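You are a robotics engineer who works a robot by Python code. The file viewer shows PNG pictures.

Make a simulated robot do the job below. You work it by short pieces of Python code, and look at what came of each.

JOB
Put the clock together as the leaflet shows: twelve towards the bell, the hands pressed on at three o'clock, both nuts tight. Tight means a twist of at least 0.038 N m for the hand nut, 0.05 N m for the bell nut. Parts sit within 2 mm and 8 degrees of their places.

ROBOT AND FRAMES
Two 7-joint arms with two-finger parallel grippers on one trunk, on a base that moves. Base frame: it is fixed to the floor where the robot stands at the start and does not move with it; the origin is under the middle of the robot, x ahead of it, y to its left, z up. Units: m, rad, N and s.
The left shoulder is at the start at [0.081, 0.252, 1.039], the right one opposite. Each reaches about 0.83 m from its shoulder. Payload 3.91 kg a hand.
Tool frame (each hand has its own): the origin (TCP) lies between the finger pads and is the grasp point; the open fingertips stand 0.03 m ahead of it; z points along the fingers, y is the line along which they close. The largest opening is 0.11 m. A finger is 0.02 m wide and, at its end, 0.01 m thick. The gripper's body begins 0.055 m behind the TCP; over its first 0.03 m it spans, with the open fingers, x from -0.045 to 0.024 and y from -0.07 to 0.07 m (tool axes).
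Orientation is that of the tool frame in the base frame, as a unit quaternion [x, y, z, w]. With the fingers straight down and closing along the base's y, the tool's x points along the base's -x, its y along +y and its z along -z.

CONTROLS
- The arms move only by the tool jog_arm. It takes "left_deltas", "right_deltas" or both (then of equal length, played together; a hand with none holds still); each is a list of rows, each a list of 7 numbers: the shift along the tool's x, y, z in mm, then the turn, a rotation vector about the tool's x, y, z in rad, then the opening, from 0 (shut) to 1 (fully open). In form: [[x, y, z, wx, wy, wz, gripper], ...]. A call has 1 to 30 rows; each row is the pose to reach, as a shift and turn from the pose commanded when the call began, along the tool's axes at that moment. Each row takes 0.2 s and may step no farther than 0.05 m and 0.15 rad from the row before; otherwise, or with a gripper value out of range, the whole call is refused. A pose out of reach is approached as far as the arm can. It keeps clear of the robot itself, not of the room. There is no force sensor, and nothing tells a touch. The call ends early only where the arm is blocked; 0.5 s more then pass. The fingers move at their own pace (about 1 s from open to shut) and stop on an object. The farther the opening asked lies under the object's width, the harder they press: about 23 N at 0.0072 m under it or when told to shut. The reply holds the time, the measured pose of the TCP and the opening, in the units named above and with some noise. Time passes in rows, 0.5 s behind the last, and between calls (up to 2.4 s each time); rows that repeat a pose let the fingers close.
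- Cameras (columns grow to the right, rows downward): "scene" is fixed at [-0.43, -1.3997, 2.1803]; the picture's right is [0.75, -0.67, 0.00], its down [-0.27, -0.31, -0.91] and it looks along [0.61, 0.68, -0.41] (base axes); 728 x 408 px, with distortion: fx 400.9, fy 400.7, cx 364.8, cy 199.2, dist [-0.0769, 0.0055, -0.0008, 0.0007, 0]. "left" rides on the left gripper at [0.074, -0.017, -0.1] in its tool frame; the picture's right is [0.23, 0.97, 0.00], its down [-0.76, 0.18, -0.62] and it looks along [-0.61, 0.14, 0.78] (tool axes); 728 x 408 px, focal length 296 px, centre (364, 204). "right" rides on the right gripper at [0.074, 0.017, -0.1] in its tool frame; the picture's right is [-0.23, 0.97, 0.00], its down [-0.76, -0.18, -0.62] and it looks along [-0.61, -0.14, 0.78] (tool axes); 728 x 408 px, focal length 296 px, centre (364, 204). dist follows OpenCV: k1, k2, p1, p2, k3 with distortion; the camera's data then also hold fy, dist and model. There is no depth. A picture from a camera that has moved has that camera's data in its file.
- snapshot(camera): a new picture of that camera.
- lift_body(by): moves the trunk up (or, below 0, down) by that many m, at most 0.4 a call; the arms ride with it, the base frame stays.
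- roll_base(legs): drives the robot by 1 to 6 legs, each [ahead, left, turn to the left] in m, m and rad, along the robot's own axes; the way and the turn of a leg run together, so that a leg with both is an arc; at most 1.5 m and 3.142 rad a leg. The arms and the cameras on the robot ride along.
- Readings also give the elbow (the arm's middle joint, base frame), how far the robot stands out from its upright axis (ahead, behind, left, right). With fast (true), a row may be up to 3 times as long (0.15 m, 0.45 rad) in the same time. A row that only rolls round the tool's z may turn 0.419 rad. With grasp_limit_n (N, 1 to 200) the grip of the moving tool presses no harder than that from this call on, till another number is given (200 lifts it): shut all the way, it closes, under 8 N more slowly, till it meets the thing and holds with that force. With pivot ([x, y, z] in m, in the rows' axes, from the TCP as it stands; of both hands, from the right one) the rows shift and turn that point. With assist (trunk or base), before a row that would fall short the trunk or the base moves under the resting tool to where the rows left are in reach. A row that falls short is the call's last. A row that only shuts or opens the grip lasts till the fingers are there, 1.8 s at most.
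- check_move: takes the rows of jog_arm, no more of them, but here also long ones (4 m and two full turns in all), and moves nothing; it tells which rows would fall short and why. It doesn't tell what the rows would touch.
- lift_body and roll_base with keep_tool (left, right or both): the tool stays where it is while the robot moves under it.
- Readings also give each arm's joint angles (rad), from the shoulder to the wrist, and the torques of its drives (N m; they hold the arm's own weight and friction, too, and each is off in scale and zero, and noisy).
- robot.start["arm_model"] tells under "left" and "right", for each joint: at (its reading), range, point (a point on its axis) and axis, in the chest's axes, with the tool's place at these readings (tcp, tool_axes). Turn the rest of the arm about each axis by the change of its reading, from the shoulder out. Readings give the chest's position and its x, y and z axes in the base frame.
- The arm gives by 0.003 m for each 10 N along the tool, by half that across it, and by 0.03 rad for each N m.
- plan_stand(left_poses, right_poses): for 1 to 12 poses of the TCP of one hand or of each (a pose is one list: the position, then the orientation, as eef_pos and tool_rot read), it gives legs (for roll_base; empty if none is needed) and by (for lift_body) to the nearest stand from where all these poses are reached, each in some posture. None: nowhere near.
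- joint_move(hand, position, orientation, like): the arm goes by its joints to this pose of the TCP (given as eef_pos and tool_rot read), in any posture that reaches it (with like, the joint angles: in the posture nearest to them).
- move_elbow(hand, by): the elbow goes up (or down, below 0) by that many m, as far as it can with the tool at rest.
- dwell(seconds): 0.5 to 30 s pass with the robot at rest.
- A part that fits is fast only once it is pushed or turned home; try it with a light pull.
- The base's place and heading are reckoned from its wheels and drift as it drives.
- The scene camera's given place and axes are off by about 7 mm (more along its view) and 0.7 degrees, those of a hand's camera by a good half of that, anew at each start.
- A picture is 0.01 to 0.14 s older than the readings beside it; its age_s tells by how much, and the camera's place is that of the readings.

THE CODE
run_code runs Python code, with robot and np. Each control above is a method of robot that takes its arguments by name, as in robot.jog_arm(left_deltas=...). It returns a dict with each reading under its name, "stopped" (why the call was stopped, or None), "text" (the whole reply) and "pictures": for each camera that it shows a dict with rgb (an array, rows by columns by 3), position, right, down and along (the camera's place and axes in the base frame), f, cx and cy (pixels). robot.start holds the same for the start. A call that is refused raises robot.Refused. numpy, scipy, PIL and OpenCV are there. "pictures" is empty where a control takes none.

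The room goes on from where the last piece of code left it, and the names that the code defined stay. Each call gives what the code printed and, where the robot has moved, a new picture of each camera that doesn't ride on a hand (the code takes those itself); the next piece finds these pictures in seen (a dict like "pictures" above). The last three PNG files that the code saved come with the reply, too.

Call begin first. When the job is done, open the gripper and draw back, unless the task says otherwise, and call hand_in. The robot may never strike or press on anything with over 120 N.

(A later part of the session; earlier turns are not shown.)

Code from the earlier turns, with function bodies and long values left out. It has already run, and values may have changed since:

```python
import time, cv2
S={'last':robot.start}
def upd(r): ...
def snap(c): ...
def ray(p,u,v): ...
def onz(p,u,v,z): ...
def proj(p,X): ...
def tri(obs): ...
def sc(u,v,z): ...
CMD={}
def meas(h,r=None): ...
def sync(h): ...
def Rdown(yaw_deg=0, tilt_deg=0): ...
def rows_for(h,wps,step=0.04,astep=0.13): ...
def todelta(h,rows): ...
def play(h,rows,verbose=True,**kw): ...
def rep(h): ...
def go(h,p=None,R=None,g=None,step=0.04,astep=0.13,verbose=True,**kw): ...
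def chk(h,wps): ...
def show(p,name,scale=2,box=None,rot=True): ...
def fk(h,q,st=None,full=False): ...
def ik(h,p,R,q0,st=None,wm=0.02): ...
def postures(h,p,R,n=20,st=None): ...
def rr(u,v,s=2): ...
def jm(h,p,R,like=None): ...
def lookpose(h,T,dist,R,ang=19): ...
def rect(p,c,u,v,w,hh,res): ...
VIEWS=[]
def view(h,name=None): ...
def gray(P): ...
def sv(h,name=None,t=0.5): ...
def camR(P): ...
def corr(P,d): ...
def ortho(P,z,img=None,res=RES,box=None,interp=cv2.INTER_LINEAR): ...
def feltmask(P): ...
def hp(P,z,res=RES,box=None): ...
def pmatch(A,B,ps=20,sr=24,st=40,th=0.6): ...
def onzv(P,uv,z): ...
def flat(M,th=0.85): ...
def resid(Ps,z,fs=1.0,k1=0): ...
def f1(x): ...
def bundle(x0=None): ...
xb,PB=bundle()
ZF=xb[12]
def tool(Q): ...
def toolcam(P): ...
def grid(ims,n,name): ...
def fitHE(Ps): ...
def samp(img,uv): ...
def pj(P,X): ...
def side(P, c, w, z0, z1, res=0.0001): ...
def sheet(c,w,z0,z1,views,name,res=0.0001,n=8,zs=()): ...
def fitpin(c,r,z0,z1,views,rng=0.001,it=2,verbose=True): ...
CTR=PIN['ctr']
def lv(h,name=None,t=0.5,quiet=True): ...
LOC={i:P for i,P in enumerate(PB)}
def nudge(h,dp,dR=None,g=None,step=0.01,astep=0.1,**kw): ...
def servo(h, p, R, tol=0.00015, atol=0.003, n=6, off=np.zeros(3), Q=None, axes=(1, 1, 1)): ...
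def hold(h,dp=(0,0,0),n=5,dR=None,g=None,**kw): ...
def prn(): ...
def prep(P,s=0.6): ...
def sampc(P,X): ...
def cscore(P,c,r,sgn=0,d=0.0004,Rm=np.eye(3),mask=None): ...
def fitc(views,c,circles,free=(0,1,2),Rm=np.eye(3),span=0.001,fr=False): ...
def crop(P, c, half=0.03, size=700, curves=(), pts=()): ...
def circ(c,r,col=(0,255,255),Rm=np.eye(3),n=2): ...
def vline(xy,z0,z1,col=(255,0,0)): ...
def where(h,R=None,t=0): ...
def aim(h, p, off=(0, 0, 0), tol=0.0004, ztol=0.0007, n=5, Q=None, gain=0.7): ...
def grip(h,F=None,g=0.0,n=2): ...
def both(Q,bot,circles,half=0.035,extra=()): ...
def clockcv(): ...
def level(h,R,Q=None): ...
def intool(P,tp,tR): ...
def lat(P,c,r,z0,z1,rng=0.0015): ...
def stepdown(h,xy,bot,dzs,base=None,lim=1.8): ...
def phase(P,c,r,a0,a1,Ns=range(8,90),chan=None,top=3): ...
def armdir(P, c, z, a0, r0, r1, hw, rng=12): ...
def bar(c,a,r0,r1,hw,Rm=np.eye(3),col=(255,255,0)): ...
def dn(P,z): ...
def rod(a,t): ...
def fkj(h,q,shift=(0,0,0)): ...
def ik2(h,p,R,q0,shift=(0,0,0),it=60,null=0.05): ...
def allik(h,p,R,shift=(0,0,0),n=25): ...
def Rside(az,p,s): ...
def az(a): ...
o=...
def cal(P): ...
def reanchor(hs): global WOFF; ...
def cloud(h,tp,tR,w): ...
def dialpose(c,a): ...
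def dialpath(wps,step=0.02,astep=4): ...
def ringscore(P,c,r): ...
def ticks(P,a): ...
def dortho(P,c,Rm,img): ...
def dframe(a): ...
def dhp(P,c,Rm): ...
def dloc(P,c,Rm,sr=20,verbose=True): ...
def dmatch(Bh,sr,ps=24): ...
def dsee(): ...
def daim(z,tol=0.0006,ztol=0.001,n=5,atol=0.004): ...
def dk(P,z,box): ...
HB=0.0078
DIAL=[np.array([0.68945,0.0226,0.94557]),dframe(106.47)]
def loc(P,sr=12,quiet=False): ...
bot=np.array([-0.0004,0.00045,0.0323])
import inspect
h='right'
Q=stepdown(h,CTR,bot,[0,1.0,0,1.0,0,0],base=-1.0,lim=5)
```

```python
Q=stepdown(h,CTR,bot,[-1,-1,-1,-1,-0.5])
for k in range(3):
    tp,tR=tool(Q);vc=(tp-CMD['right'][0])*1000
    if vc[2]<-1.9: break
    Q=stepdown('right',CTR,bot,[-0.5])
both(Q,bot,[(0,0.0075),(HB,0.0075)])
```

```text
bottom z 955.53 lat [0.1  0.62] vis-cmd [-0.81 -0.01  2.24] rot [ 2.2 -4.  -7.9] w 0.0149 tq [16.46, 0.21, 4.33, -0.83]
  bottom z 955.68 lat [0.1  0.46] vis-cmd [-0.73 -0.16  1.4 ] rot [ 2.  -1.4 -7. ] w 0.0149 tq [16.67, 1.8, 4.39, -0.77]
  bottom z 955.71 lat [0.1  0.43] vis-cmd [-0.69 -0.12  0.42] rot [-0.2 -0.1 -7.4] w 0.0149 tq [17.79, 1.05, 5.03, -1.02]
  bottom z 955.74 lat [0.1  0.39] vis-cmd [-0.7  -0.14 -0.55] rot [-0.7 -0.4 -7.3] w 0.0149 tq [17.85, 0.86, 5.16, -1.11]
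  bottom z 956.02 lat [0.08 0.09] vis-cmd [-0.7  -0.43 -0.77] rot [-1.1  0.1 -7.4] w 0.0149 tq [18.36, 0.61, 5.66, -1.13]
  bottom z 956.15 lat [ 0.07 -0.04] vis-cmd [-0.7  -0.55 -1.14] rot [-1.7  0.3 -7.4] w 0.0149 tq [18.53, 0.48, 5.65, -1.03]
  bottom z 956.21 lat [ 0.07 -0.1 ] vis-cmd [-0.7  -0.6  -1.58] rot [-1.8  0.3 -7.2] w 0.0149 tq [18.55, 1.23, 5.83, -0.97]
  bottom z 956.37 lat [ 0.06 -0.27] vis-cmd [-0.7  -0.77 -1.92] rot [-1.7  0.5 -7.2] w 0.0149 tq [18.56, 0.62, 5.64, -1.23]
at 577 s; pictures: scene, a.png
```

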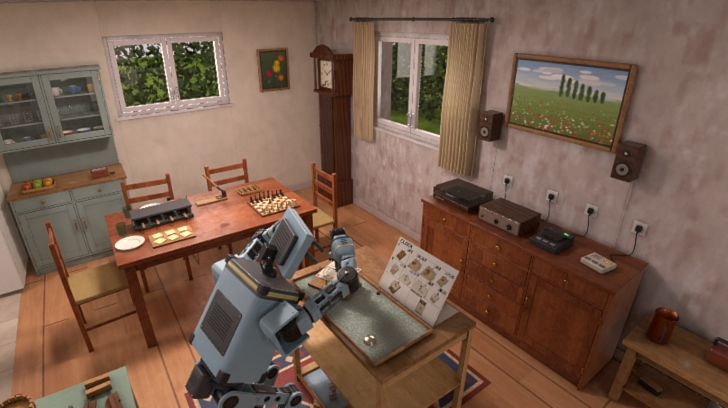

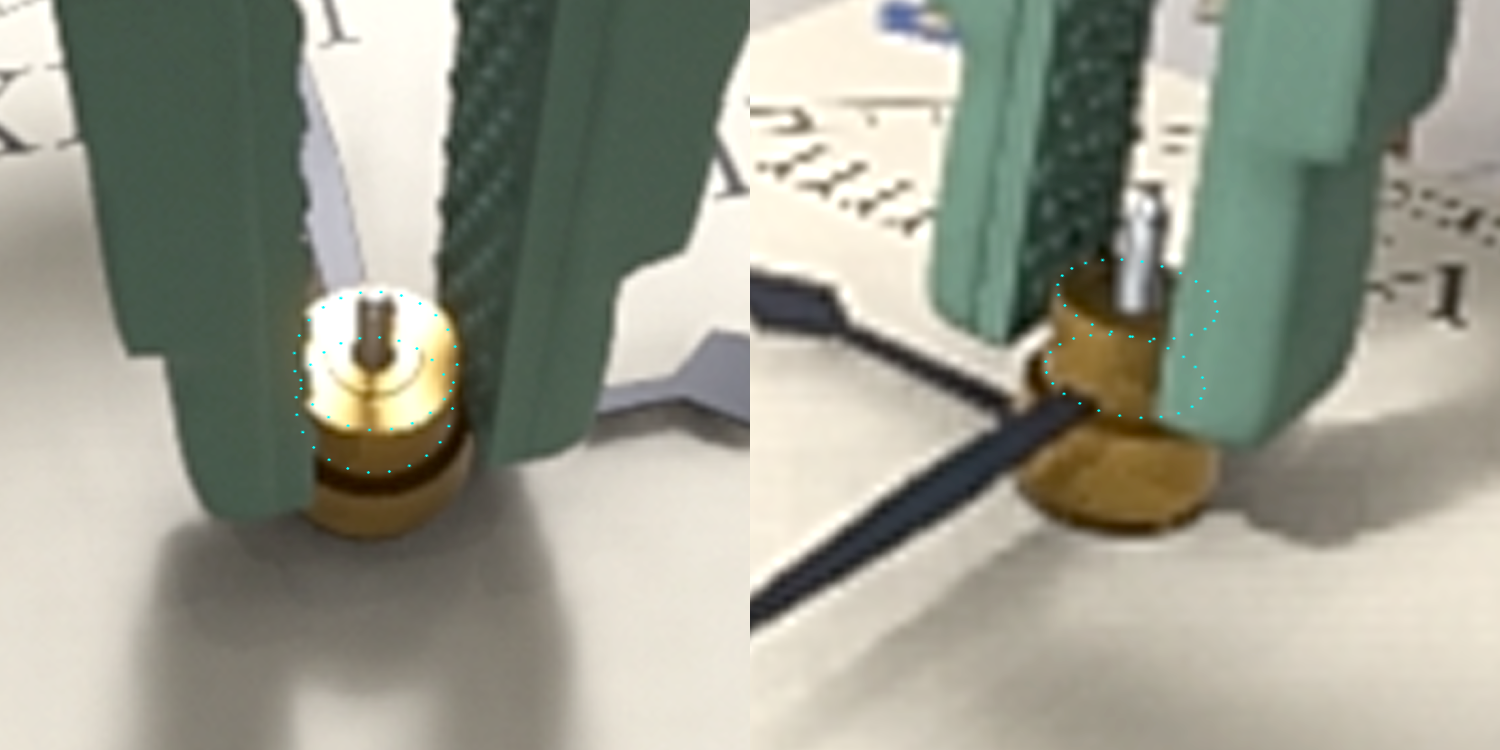

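```python
ids=[k for k,v in LOC.items() if v['h']=='right'][-70:]
L=[]
for k in ids:
    tp,tR=tool(LOC[k]);b=tp+tR.apply(bot)
    L.append((k,b[2]*1000,(b[:2]-CTR)*1000))
for l in L:
    if l[1]<959: print(l[0],round(l[1],2),np.round(l[2],2))
Q0=LOC[ids[-1]];tp,tR=tool(Q0);uv=proj(Q0,tp+tR.apply(bot)+[0,0,HB]);print(uv)
from PIL import Image,ImageDraw
def hubcrop(k):
    im=VIEWS[k]['rgb'];u,v=np.round(np.ravel(uv)[:2]).astype(int)
    c=cv2.resize(im[v-22:v+34,u-24:u+24],None,fx=7,fy=7,interpolation=cv2.INTER_CUBIC)
    I=Image.fromarray(c);z=[l for l in L if l[0]==k][0];ImageDraw.Draw(I).text((4,4),'%s z%.2f y%.2f'%(k,z[1],z[2][1]),fill=(255,255,0));return np.array(I)
sel=[l[0] for l in L if l[1]<958.2]
print(len(sel))
pick=sel[:8]+sel[-17:-15]+sel[-9:-8]+sel[-4:]
ims=[hubcrop(k) for k in pick]
Image.fromarray(np.vstack([np.hstack(ims[i:i+5]) for i in range(0,15,5)])).save('a.png')
```

```text
382 955.77 [ 0.05 -0.73]
383 955.77 [ 0.06 -0.72]
384 955.78 [ 0.06 -0.72]
386 955.77 [ 0.07 -0.72]
387 956.18 [ 0.06 -0.43]
388 956.41 [ 0.05 -0.26]
389 956.43 [ 0.04 -0.28]
390 958.71 [-0.51 -1.12]
392 957.63 [ 0.05 -0.37]
393 956.47 [ 0.01 -0.36]
394 955.43 [-0.08 -0.32]
395 955.41 [-0.04 -0.34]
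396 955.4 [-0.05 -0.35]
397 955.4 [-0.05 -0.34]
398 955.4 [-0.05 -0.35]
399 955.4 [-0.04 -0.34]
400 955.42 [-0.06 -0.36]
401 956.39 [-0.1  -0.44]
402 956.46 [-0.08 -0.35]
404 956.42 [-0.09 -0.33]
405 956.41 [-0.07 -0.36]
406 956.4 [-0.06 -0.38]
407 957.47 [-0.04 -0.47]
408 957.42 [-0.05 -0.39]
410 958.46 [-0.07 -0.4 ]
439 957.97 [0.   0.78]
440 956.58 [0.01 0.77]
441 955.42 [-0.01  0.75]
442 955.51 [0.11 0.68]
443 955.55 [0.1  0.63]
445 955.56 [0.09 0.62]
446 955.55 [0.09 0.62]
447 955.55 [0.09 0.63]
448 955.53 [0.1  0.62]
449 955.52 [0.1  0.62]
450 955.53 [0.1  0.63]
452 955.53 [0.1  0.62]
453 955.68 [0.1  0.46]
454 955.71 [0.1  0.43]
455 955.74 [0.1  0.39]
456 956.02 [0.08 0.09]
457 956.15 [ 0.07 -0.04]
458 956.21 [ 0.07 -0.1 ]
459 956.37 [ 0.06 -0.27]
[[358.2056 173.916 ]]
42
at 577 s; pictures: a.png
```

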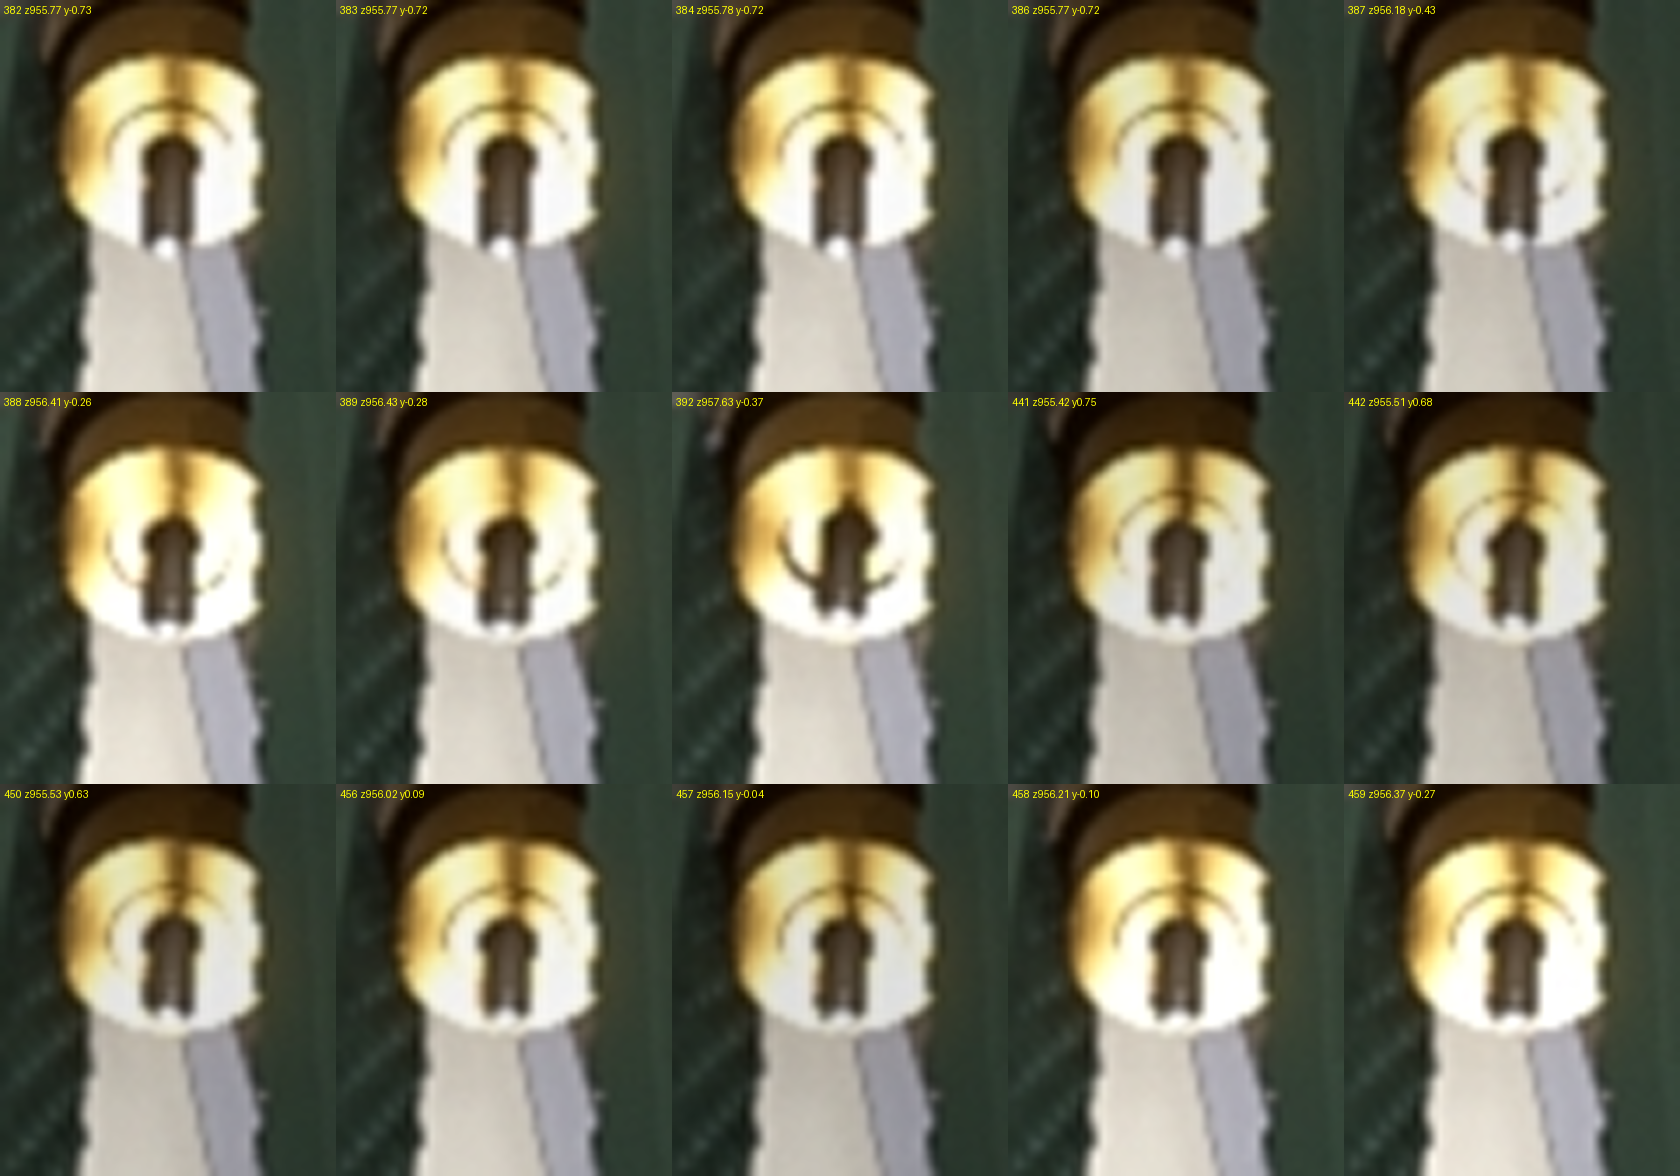

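```python
for k in range(4):
    Q=stepdown('right',CTR,bot,[-0.4])
    tp,tR=tool(Q);vc=(tp-CMD['right'][0])*1000;b=tp+tR.apply(bot)
    if vc[2]<-2.5 or S['last']['right_joint torques'][0]>19.6 or b[2]>0.9571: break
both(Q,bot,[(0,0.0075),(HB,0.0075)])
```

```text
bottom z 956.37 lat [ 0.05 -0.28] vis-cmd [-0.73 -0.76 -2.32] rot [-2.3  0.1 -7.8] w 0.0149 tq [19.5, 0.23, 6.46, -1.0]
  bottom z 956.37 lat [ 0.05 -0.28] vis-cmd [-0.73 -0.75 -2.72] rot [-2.6  0.2 -7.9] w 0.0149 tq [19.55, 0.0, 6.43, -1.25]
at 578 s; pictures: scene, a.png
```

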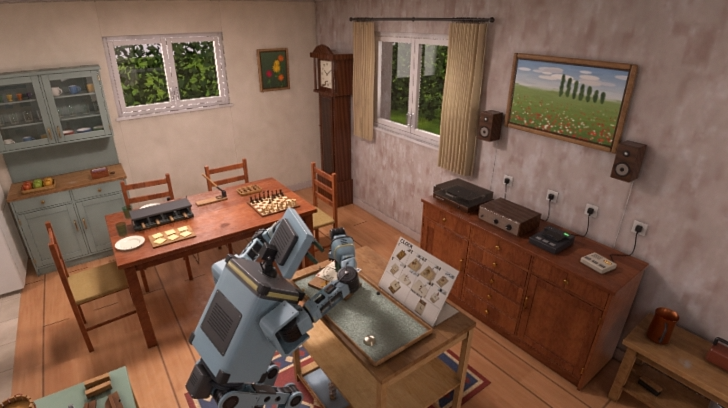

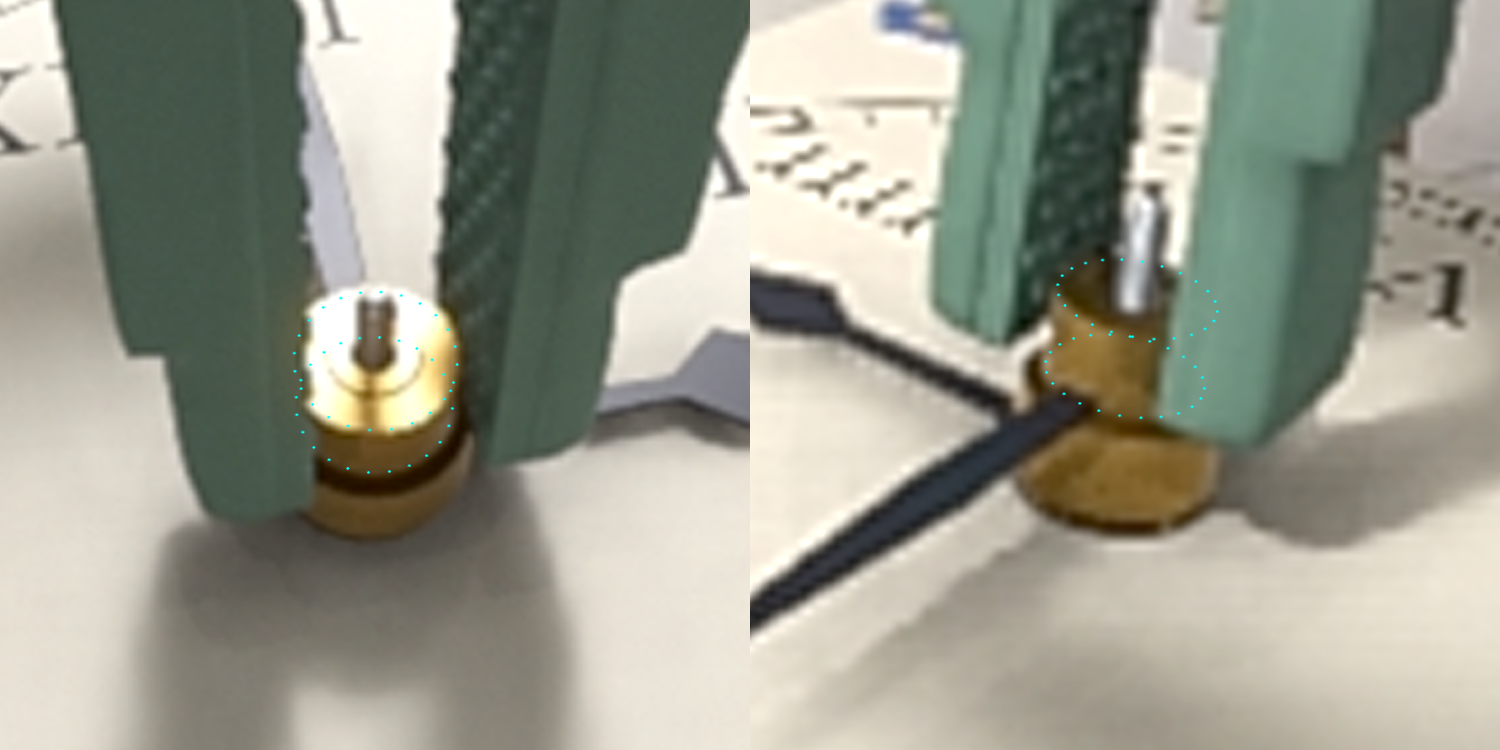

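```python
Q=stepdown('right',CTR,bot,[1.2,1.2,1.2,1.2,1.0,0,-1,-1,-0.7])
r=grip('right',g=0.25,n=4);hold('right',n=2)
nudge('right',[0,0,0.02],step=0.005);nudge('right',[0,0,0.03],step=0.01)
Q=lv('right')
print('min',armdir(Q,CTR,0.9566,106.5,0.012,0.04,0.0019),'hour',armdir(Q,CTR,0.948,16.5,0.012,0.026,0.0015))
im,H=dortho(Q,*DIAL[:2],VIEWS[Q['id']]['rgb']) if False else (None,None)
QL=lv('left',t=0)
c=np.array([CTR[0],CTR[1],0.955])
grid([crop(Q,c,0.09,750,[]),crop(QL,c,0.04,750,[circ(c*[1,1,0]+[0,0,z],r,n=2) for z,r in [(0.9555,0.0075),(0.9633,0.0075),(0.955,0.0095),(0.9472,0.0095)]])],2,'a')
```

```text
bottom z 956.37 lat [ 0.05 -0.28] vis-cmd [-0.73 -0.75 -1.52] rot [-2.8  0.1 -7.9] w 0.0149 tq [19.51, 0.37, 6.53, -0.89]
  bottom z 956.37 lat [ 0.05 -0.28] vis-cmd [-0.75 -0.75 -0.32] rot [-2.7 -0.6 -8.1] w 0.0149 tq [18.54, -0.07, 5.93, -0.99]
  bottom z 956.37 lat [ 0.05 -0.28] vis-cmd [-0.77 -0.77  0.88] rot [-2.3 -1.2 -8.1] w 0.0149 tq [17.62, -0.19, 5.46, -0.84]
  bottom z 956.36 lat [ 0.05 -0.28] vis-cmd [-0.79 -0.81  2.07] rot [-1.  -1.8 -7.6] w 0.0149 tq [15.79, 0.51, 4.31, -0.85]
  bottom z 956.36 lat [ 0.05 -0.29] vis-cmd [-0.77 -0.83  3.07] rot [-0.6 -1.2 -7.7] w 0.0149 tq [15.97, 0.36, 4.23, -0.8]
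  bottom z 956.36 lat [ 0.06 -0.29] vis-cmd [-0.76 -0.83  3.07] rot [-0.4 -1.1 -7.7] w 0.0149 tq [16.08, 0.3, 4.09, -0.71]
  bottom z 956.36 lat [ 0.05 -0.29] vis-cmd [-0.77 -0.84  2.08] rot [-0.4 -1.1 -7.7] w 0.0149 tq [16.11, 0.39, 4.24, -0.7]
  bottom z 956.36 lat [ 0.05 -0.3 ] vis-cmd [-0.78 -0.81  1.08] rot [-1.4 -1.3 -8.3] w 0.0149 tq [16.94, -0.15, 4.89, -0.29]
  bottom z 956.36 lat [ 0.05 -0.3 ] vis-cmd [-0.76 -0.8   0.37] rot [-1.8 -0.8 -8.3] w 0.0149 tq [18.35, -0.4, 5.6, -0.95]
width 0.0276
min 104.89999999999942 hour 15.299999999999962
at 586 s; pictures: scene, a.png
```

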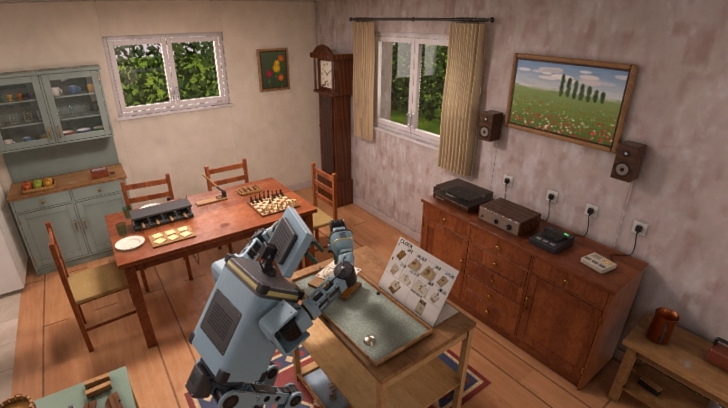

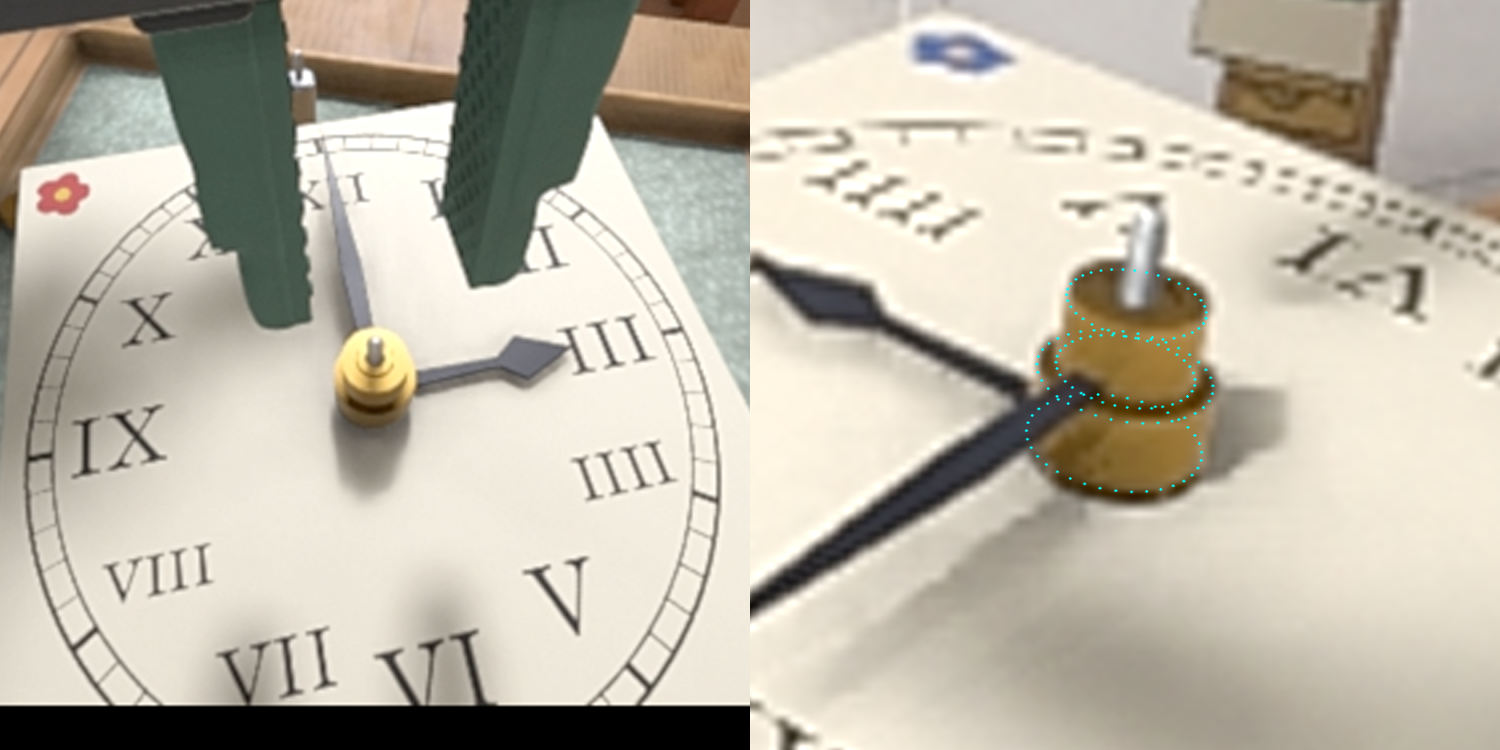

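```python
BN=np.array([0.529,0.1225,0.856])
ims=[crop(PB[i],BN,0.035,500,[circ(BN,0.007,n=2),circ(BN*[1,1,0]+[0,0,ZF],0.007,n=2)]) for i in (16,17,18)]
KN=np.array([0.809,-0.164,0.856])
ims+=[crop(PB[i],KN,0.035,500,[circ(KN,0.01,n=2),circ(KN*[1,1,0]+[0,0,ZF],0.01,n=2)]) for i in (9,10,11)]
grid(ims,3,'a')
```

```text
at 586 s; pictures: a.png
```

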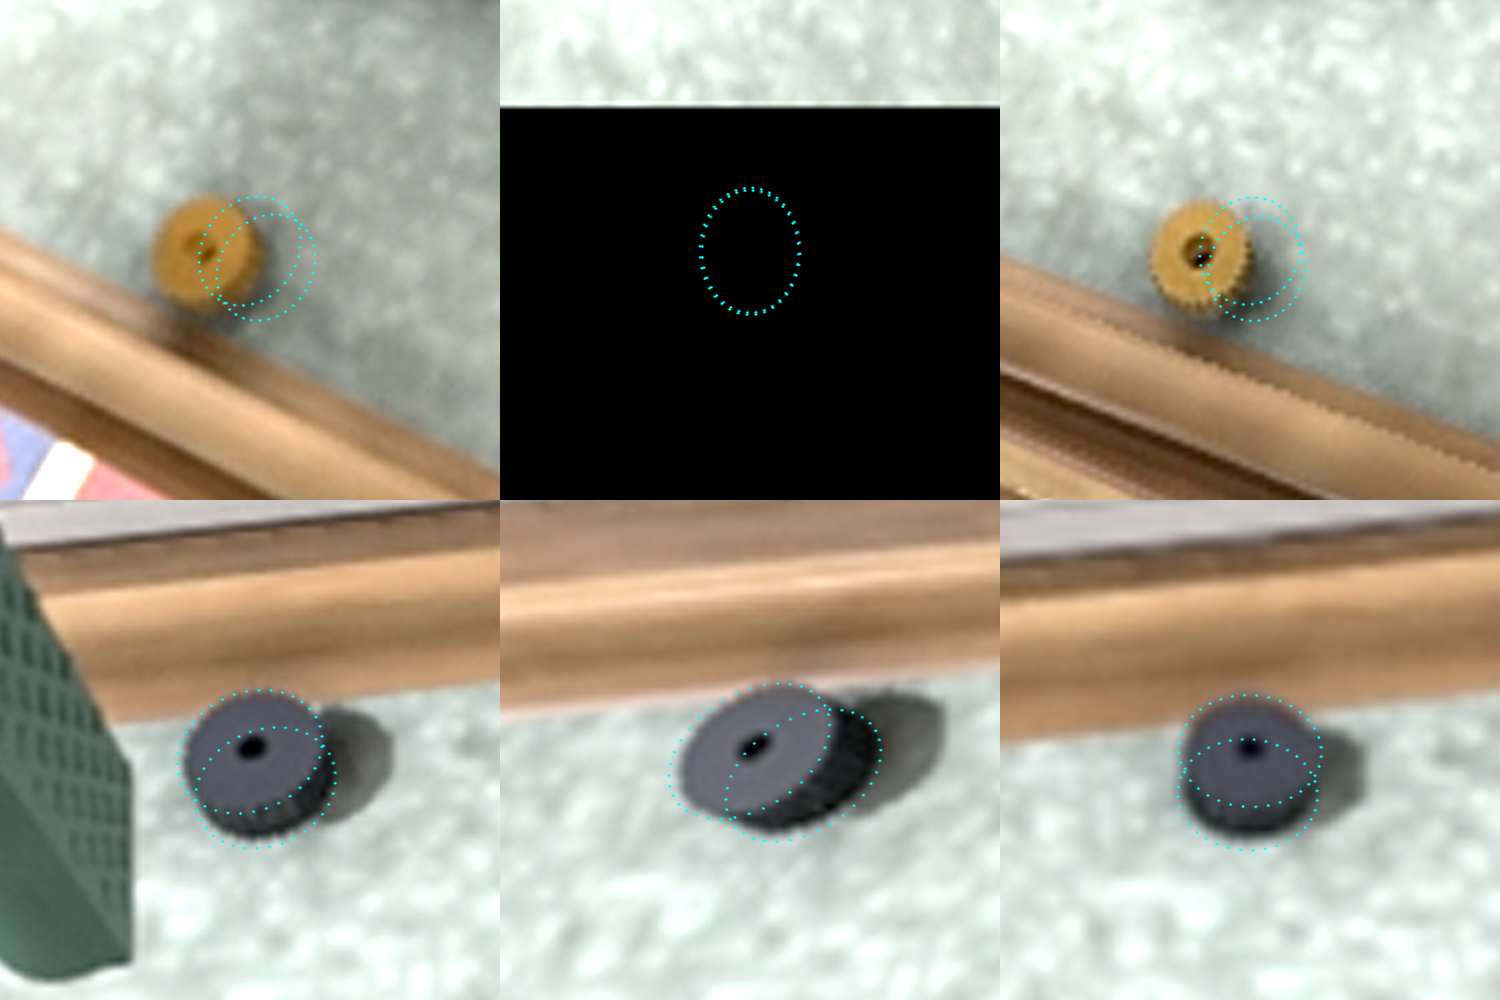

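```python
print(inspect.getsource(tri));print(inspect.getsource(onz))
def uvfromcrop(P,c,half,size,xy):
    uv=proj(P,c)[0];dist=(np.array(c)-P['position'])@P['along'];k=size/(2*half*P['f']/dist)
    return uv-(np.array(xy)-size/2+.5)/k
u16=uvfromcrop(PB[16],BN,0.035,500,(199,248));u18=uvfromcrop(PB[18],BN,0.035,500,(199,251))
for z in (0.852,0.854,0.856): print(z,onz(PB[16],u16,z),onz(PB[18],u18,z))
o,_=ortho(PB[18],0.856,res=0.0003,box=(0.46,0.70,-0.02,0.28));o=o.copy()
for x in np.arange(0.48,0.70,0.02):
    for y in np.arange(0,0.28,0.02): cv2.circle(o,(int((0.28-y)/0.0003),int((0.70-x)/0.0003)),2,(255,0,0),-1)
Image.fromarray(o).save('a.png')
for yaw in (-6,0,174):
    print(yaw,chk('right',[((0.60,0.10,1.04),Rdown(60 if yaw<100 else 150)),((0.53,0.13,1.0),Rdown(yaw)),((0.53,0.13,0.878),Rdown(yaw))]))
print(robot.plan_stand(right_poses=[[0.53,0.13,0.878,*Rdown(-6).as_quat()],[0.69,0.0226,1.0,*Rdown(0).as_quat()]]))
```

```text
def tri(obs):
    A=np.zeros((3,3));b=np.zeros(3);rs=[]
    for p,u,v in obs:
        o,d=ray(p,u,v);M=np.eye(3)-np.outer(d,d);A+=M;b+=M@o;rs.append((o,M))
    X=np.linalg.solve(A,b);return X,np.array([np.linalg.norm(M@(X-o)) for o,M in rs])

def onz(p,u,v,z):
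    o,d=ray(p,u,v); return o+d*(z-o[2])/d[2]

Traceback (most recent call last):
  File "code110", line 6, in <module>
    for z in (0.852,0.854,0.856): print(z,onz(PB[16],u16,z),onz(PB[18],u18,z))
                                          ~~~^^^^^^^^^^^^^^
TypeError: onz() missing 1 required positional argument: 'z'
at 586 s; pictures: none, as the robot has not moved
```

```python
print(tri([(PB[16],*u16),(PB[18],*u18)]))
for z in (0.852,0.854,0.856): print(z,onz(PB[16],*u16,z),onz(PB[18],*u18,z))
o,_=ortho(PB[18],0.856,res=0.0003,box=(0.46,0.70,-0.02,0.28));o=o.copy()
for x in np.arange(0.48,0.70,0.02):
    for y in np.arange(0,0.28,0.02): cv2.circle(o,(int((0.28-y)/0.0003),int((0.70-x)/0.0003)),2,(255,0,0),-1)
Image.fromarray(o).save('a.png')
for yaw in (-6,0,174):
    print(yaw,chk('right',[((0.60,0.10,1.04),Rdown(60 if yaw<100 else 150)),((0.53,0.13,1.0),Rdown(yaw)),((0.53,0.13,0.878),Rdown(yaw))]))
print(robot.plan_stand(right_poses=[[0.53,0.13,0.878,*Rdown(-6).as_quat()],[0.69,0.0226,1.0,*Rdown(0).as_quat()]]))
```

```text
(array([0.5271, 0.1293, 0.8563]), array([0., 0.]))
0.852 [0.5276 0.1307 0.852 ] [0.528  0.1301 0.852 ]
0.854 [0.5274 0.13   0.854 ] [0.5276 0.1297 0.854 ]
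0.856 [0.5271 0.1294 0.856 ] [0.5272 0.1293 0.856 ]
-6 right hand would fall short: row 2, 3 (row 2: the arm would meet the other arm; short by 0.075 m and 1.012 rad; the last pose is in reach with the trunk moved by 0.05 m; with assist the robot looks for a place from which the rows are in reach)
0 right hand would fall short: row 2, 3 (row 2: the arm would meet the other arm; short by 0.075 m and 0.908 rad; the last pose is in reach with the trunk moved by 0.05 m; with assist the robot looks for a place from which the rows are in reach)
174 right hand would fall short: row 2, 3 (row 2: the arm would meet the other arm; short by 0.075 m and 0.367 rad; the last pose is in reach with the trunk moved by 0.05 m; with assist the robot looks for a place from which the rows are in reach)
{'stopped': None, 'text': 'legs: [[0.0, 0.15, 0.0]]\nby: 0.0', 'legs': [[0.0, 0.15, 0.0]], 'by': 0.0, 'pictures': {}}
at 586 s; pictures: scene, a.png
```

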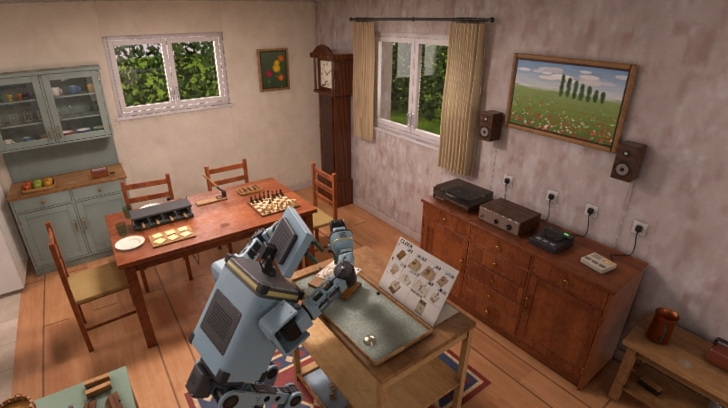

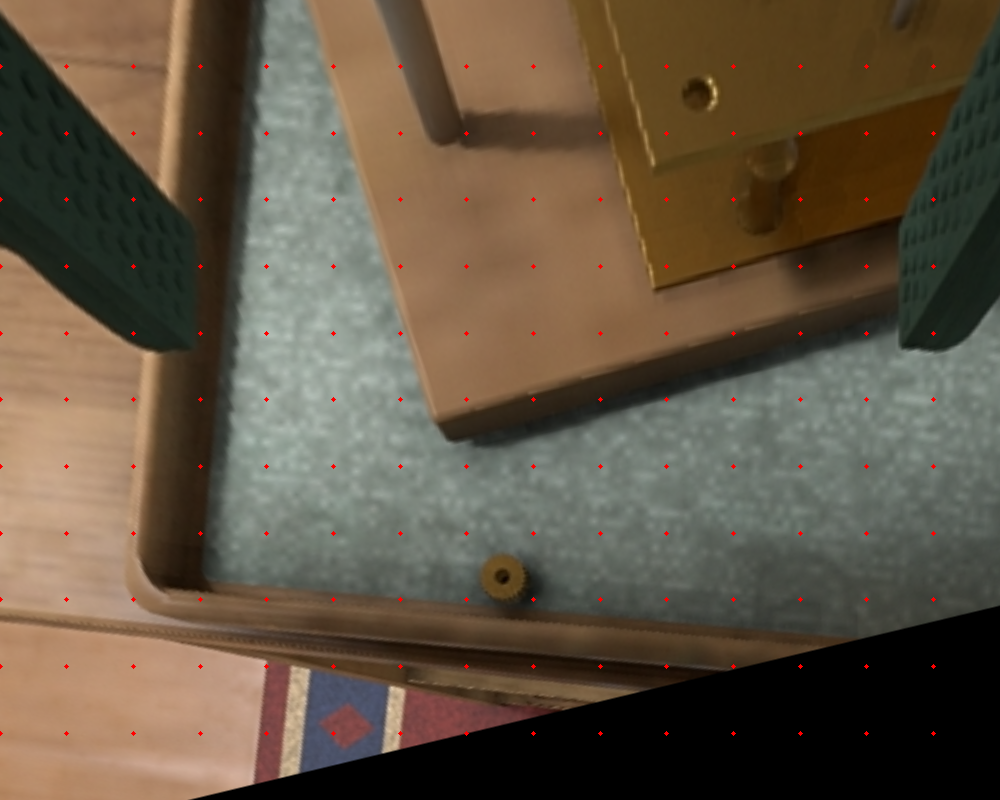

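```python
go('left',[0.56,0.20,1.09],Rdown(-50,35))
go('right',[0.64,-0.03,1.06],Rdown(50))
go('right',[0.62,-0.06,1.06],Rdown(-6))
r=upd(robot.roll_base(legs=[[0,0.15,0]]));print(r['text'])
sync('left');sync('right')
reanchor(['right','left'])
Q=lv('right');QL=lv('left',t=0);print(Q['ok'],Q.get('n'),QL['ok'],QL.get('n'))
grid([Q['rgb'][::-1,::-1],QL['rgb'][::-1,::-1]],2,'a')
```

```text
left pos [0.5619 0.201  1.0877] err mm [ 1.9  1.  -2.3] rot err [-0.0004 -0.0011 -0.    ] w 0.11 q [2.262, 0.897, -0.833, 2.155, -1.325, 1.641, -2.679]
right pos [ 0.6395 -0.0293  1.0591] err mm [-0.5  0.7 -0.9] rot err [ 0.0018  0.0008 -0.0017] w 0.0276 q [2.634, 0.305, -1.484, 1.449, 1.986, -1.829, 0.358]
right pos [ 0.6189 -0.0588  1.059 ] err mm [-1.1  1.2 -1. ] rot err [-0.004   0.0002 -0.0013] w 0.0276 q [2.723, 0.41, -1.588, 1.585, 2.077, -1.759, 1.337]
time_s: 593.8
left_eef_pos: [0.5586, 0.3494, 1.0881]
left_tool_rot: [0.403, 0.864, -0.127, 0.273]
left_gripper_width: 0.11
left_joint angles: [2.276, 0.901, -0.843, 2.152, -1.319, 1.637, -2.679]
left_joint torques: [11.07, -2.13, 5.75, -2.99, -0.36, -0.02, -0.24]
left_elbow: [0.43, 0.6712, 1.0566]
right_eef_pos: [0.6188, 0.0888, 1.0593]
right_tool_rot: [0.052, 0.999, -0.001, 0.0]
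right_gripper_width: 0.0276
right_joint angles: [2.723, 0.412, -1.588, 1.585, 2.077, -1.759, 1.333]
right_joint torques: [15.69, 0.58, 5.69, -2.58, 0.05, 0.05, 0.04]
right_elbow: [0.4945, -0.186, 1.1755]
trunk travel left (down, up): [-0.275, 0.24]
robot x, y, heading: [0.1324, 0.1688, 0.008]
stands out: [0.532, 0.319, 0.575, 0.422]
chest position: [0.2009, 0.1684, 1.0256]
chest axes: [[0.8198, 0.0103, -0.5726], [-0.0122, 0.9999, 0.0004], [0.5726, 0.0067, 0.8198]]
loc right n 636 res 0.032 dpos [ 0.21 -1.8   0.44] drot [-0.7 -1.5  0. ]
loc left n 313 res 0.047 dpos [-0.03 -0.52 -1.24] drot [ 0.  -1.1  0.1]
WOFF [-0.0013 -0.0015 -0.0046]
True 635 True 308
at 595 s; pictures: scene, a.png
```

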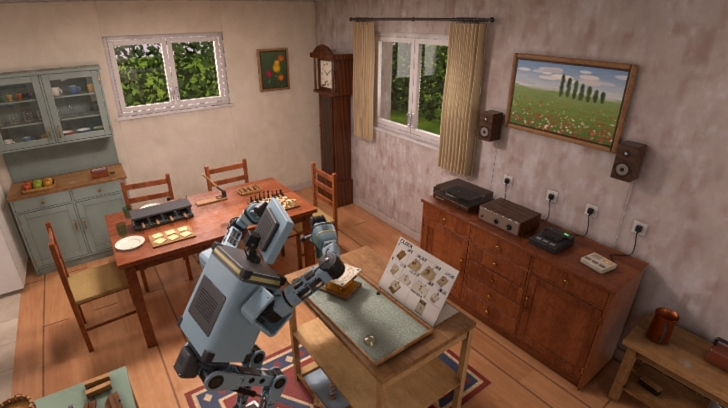

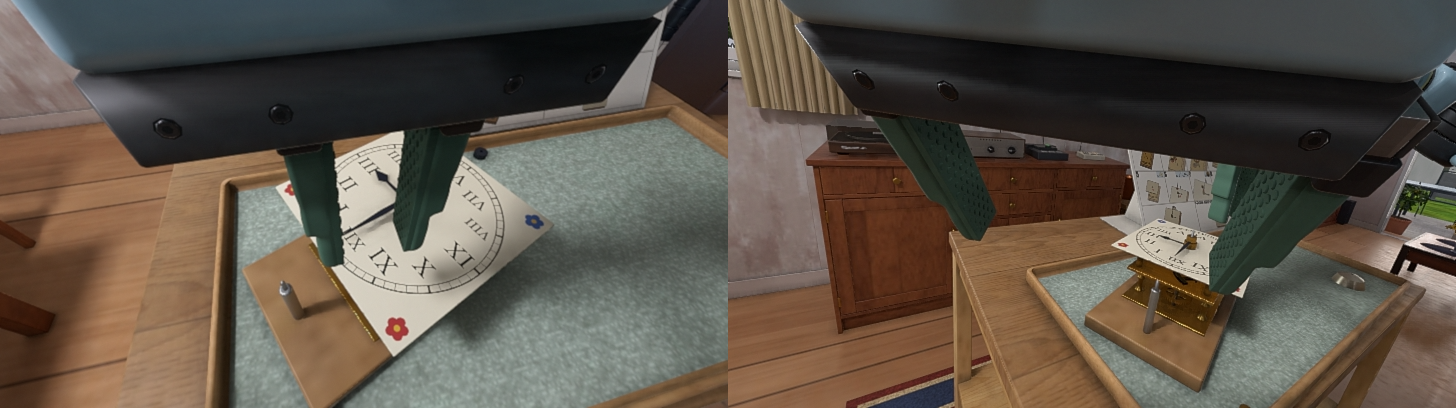

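```python
h='right'
print(chk(h,[((0.525,0.129,1.05),Rdown(-6)),((0.525,0.129,0.878),Rdown(-6))]))
go(h,[0.52,0.129,1.04],Rdown(-6),g=0.3)
go(h,[0.515,0.129,0.97],Rdown(-6));Q1=where(h,t=0.5)
go(h,[0.520,0.129,0.93],Rdown(-6),step=0.02);Q2=where(h,t=0.5)
BN=np.array([0.5271,0.1293,0.8563])
cv=[circ(BN,0.007,n=2),circ(BN*[1,1,0]+[0,0,ZF],0.007,n=2)]
grid([crop(Q1,BN,0.04,750,cv),crop(Q2,BN,0.04,750,cv)],2,'a');show(Q2,'b')
```

```text
every row is in reach
right pos [0.5181 0.129  1.0391] err mm [-1.9  0.  -0.9] rot err [-0.004   0.0002  0.0007] w 0.0329 q [2.724, 0.38, -1.487, 1.892, 2.142, -1.672, 1.677]
right pos [0.5141 0.1319 0.9679] err mm [-0.9  2.9 -2.1] rot err [-0.0038  0.0042  0.0007] w 0.0329 q [2.616, 0.391, -1.557, 2.025, 2.014, -1.559, 1.747]
  tcp [514.86 129.51 969.25] vis-cmd [-0.14  0.51 -0.75] rot [-2.5  1.9 -2.7] n 360 w 0.0329
right pos [0.5195 0.1296 0.9307] err mm [-0.5  0.6  0.7] rot err [-0.0038  0.0042  0.0007] w 0.0329 q [2.548, 0.394, -1.609, 2.059, 1.922, -1.508, 1.761]
  tcp [520.34 128.52 929.76] vis-cmd [ 0.34 -0.48 -0.24] rot [-2.7  2.1 -2.6] n 244 w 0.0329
at 600 s; pictures: scene, a.png, b.png
```

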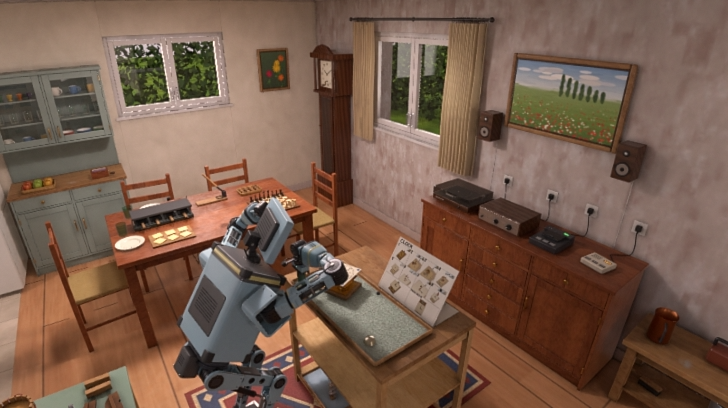

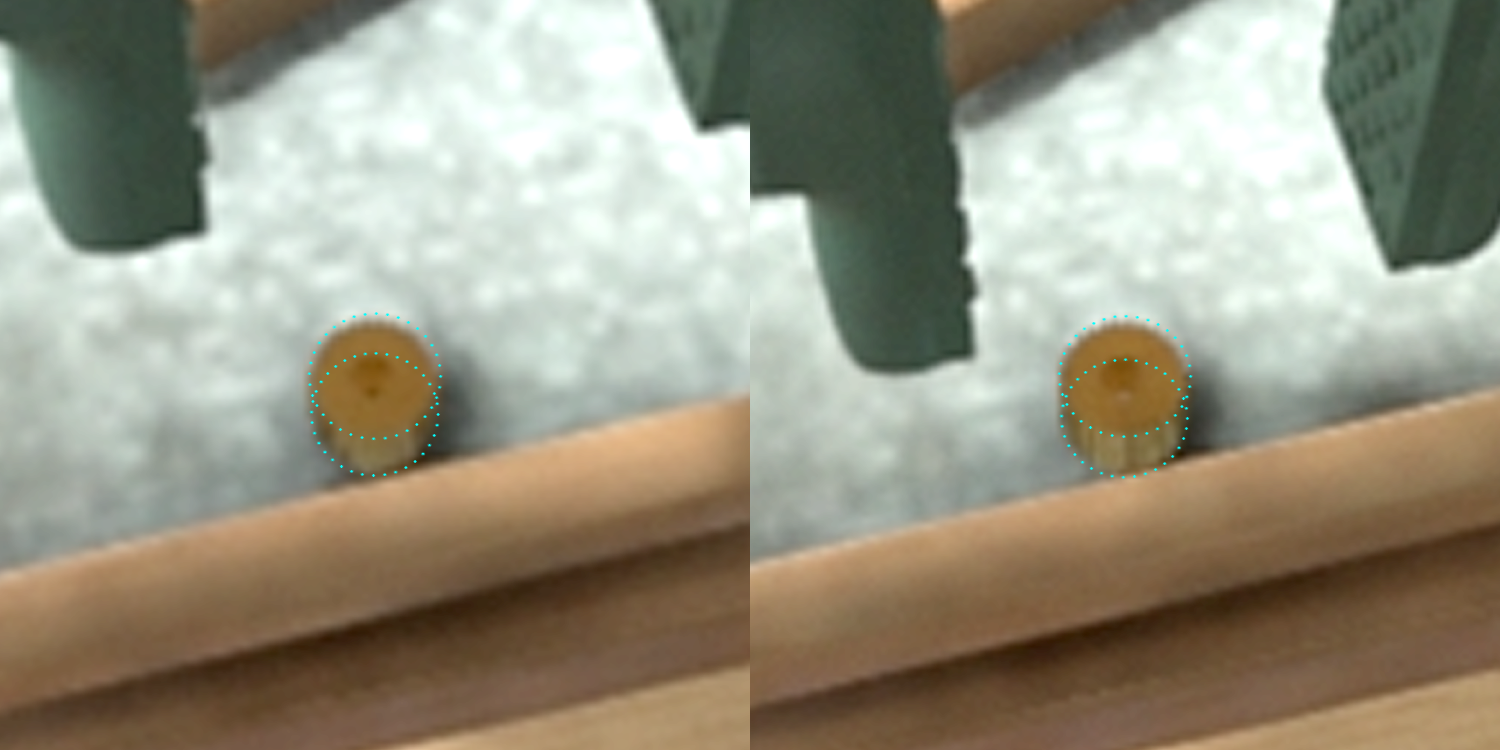

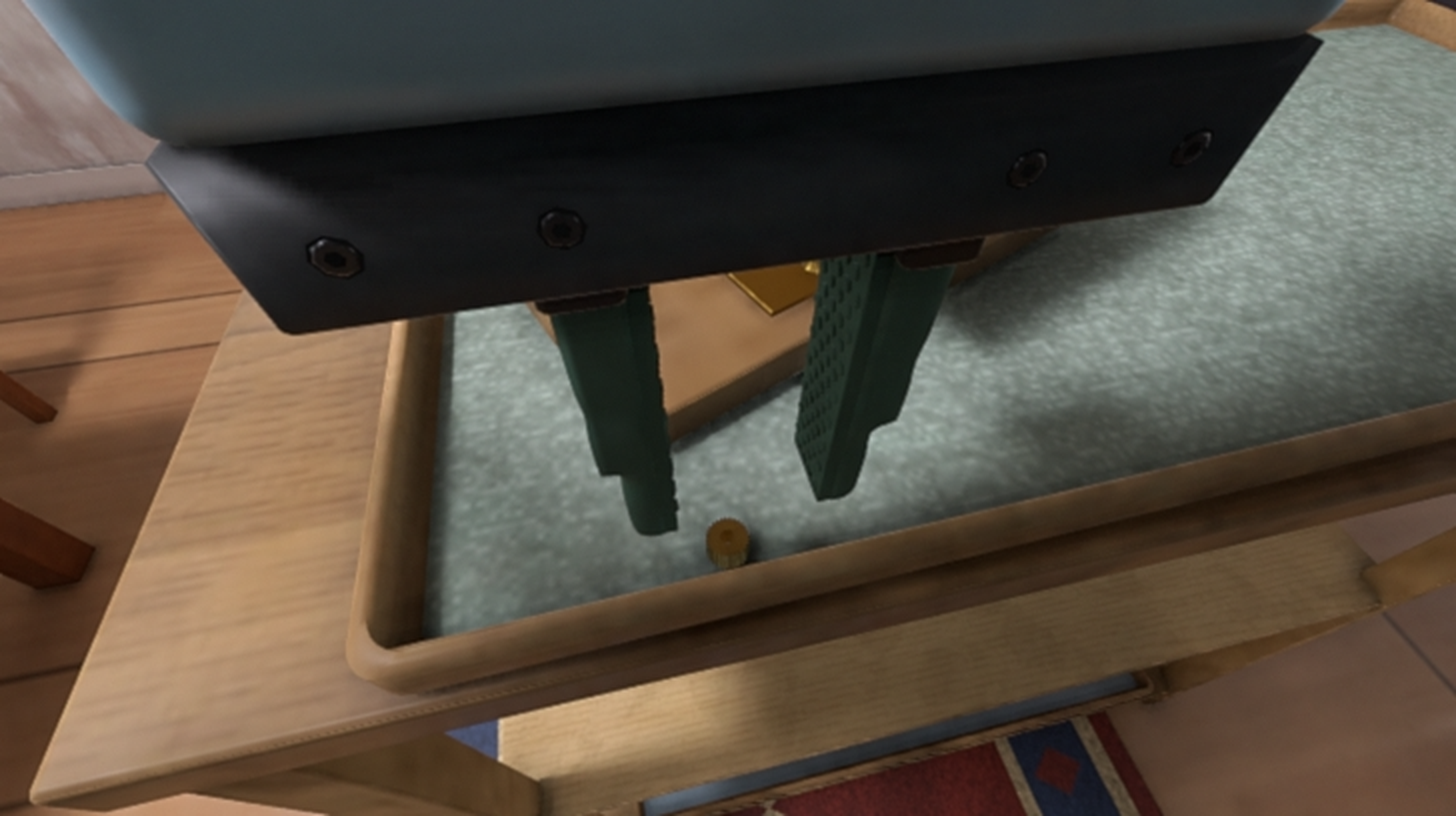

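```python
top=fitc([Q1,Q2,PB[16],PB[18]],BN,[(0,0.0067,0)],fr=True)
top2=fitc([Q1,Q2,PB[16],PB[18]],top,[(0,0.0022,0)],fr=True)
ims=[]
for P in (PB[18],PB[16],Q2):
    o,_=ortho(P,ZF,res=0.0001,box=(0.505,0.545,0.10,0.16),interp=cv2.INTER_CUBIC);o=np.clip(o*1.5,0,255).astype(np.uint8)
    for x in np.arange(0.51,0.545,0.005):
        for y in np.arange(0.105,0.16,0.005): cv2.circle(o,(int(round((0.16-y)/0.0001)),int(round((0.545-x)/0.0001))),2,(255,0,0),-1)
    ims.append(o)
ims+= [cv2.resize(crop(P,top,0.015,600,[circ(top,0.0068,n=2),circ(top,0.0022,n=3),circ(top*[1,1,0]+[0,0,ZF],0.0068,n=2)])[100:500],(600,400)) for P in (PB[18],PB[16],Q2)]
grid(ims,3,'a');print(PB[18]['position'],PB[16]['position'],Q2['position'])
```

```text
fit [527.18 129.44 854.99] [6.51] 0.606
fit [527.35 129.47 855.69] [1.97] 0.686
[0.4779 0.0822 1.0985] [0.4951 0.0389 1.1165] [0.4474 0.1578 1.0286]
at 600 s; pictures: a.png
```

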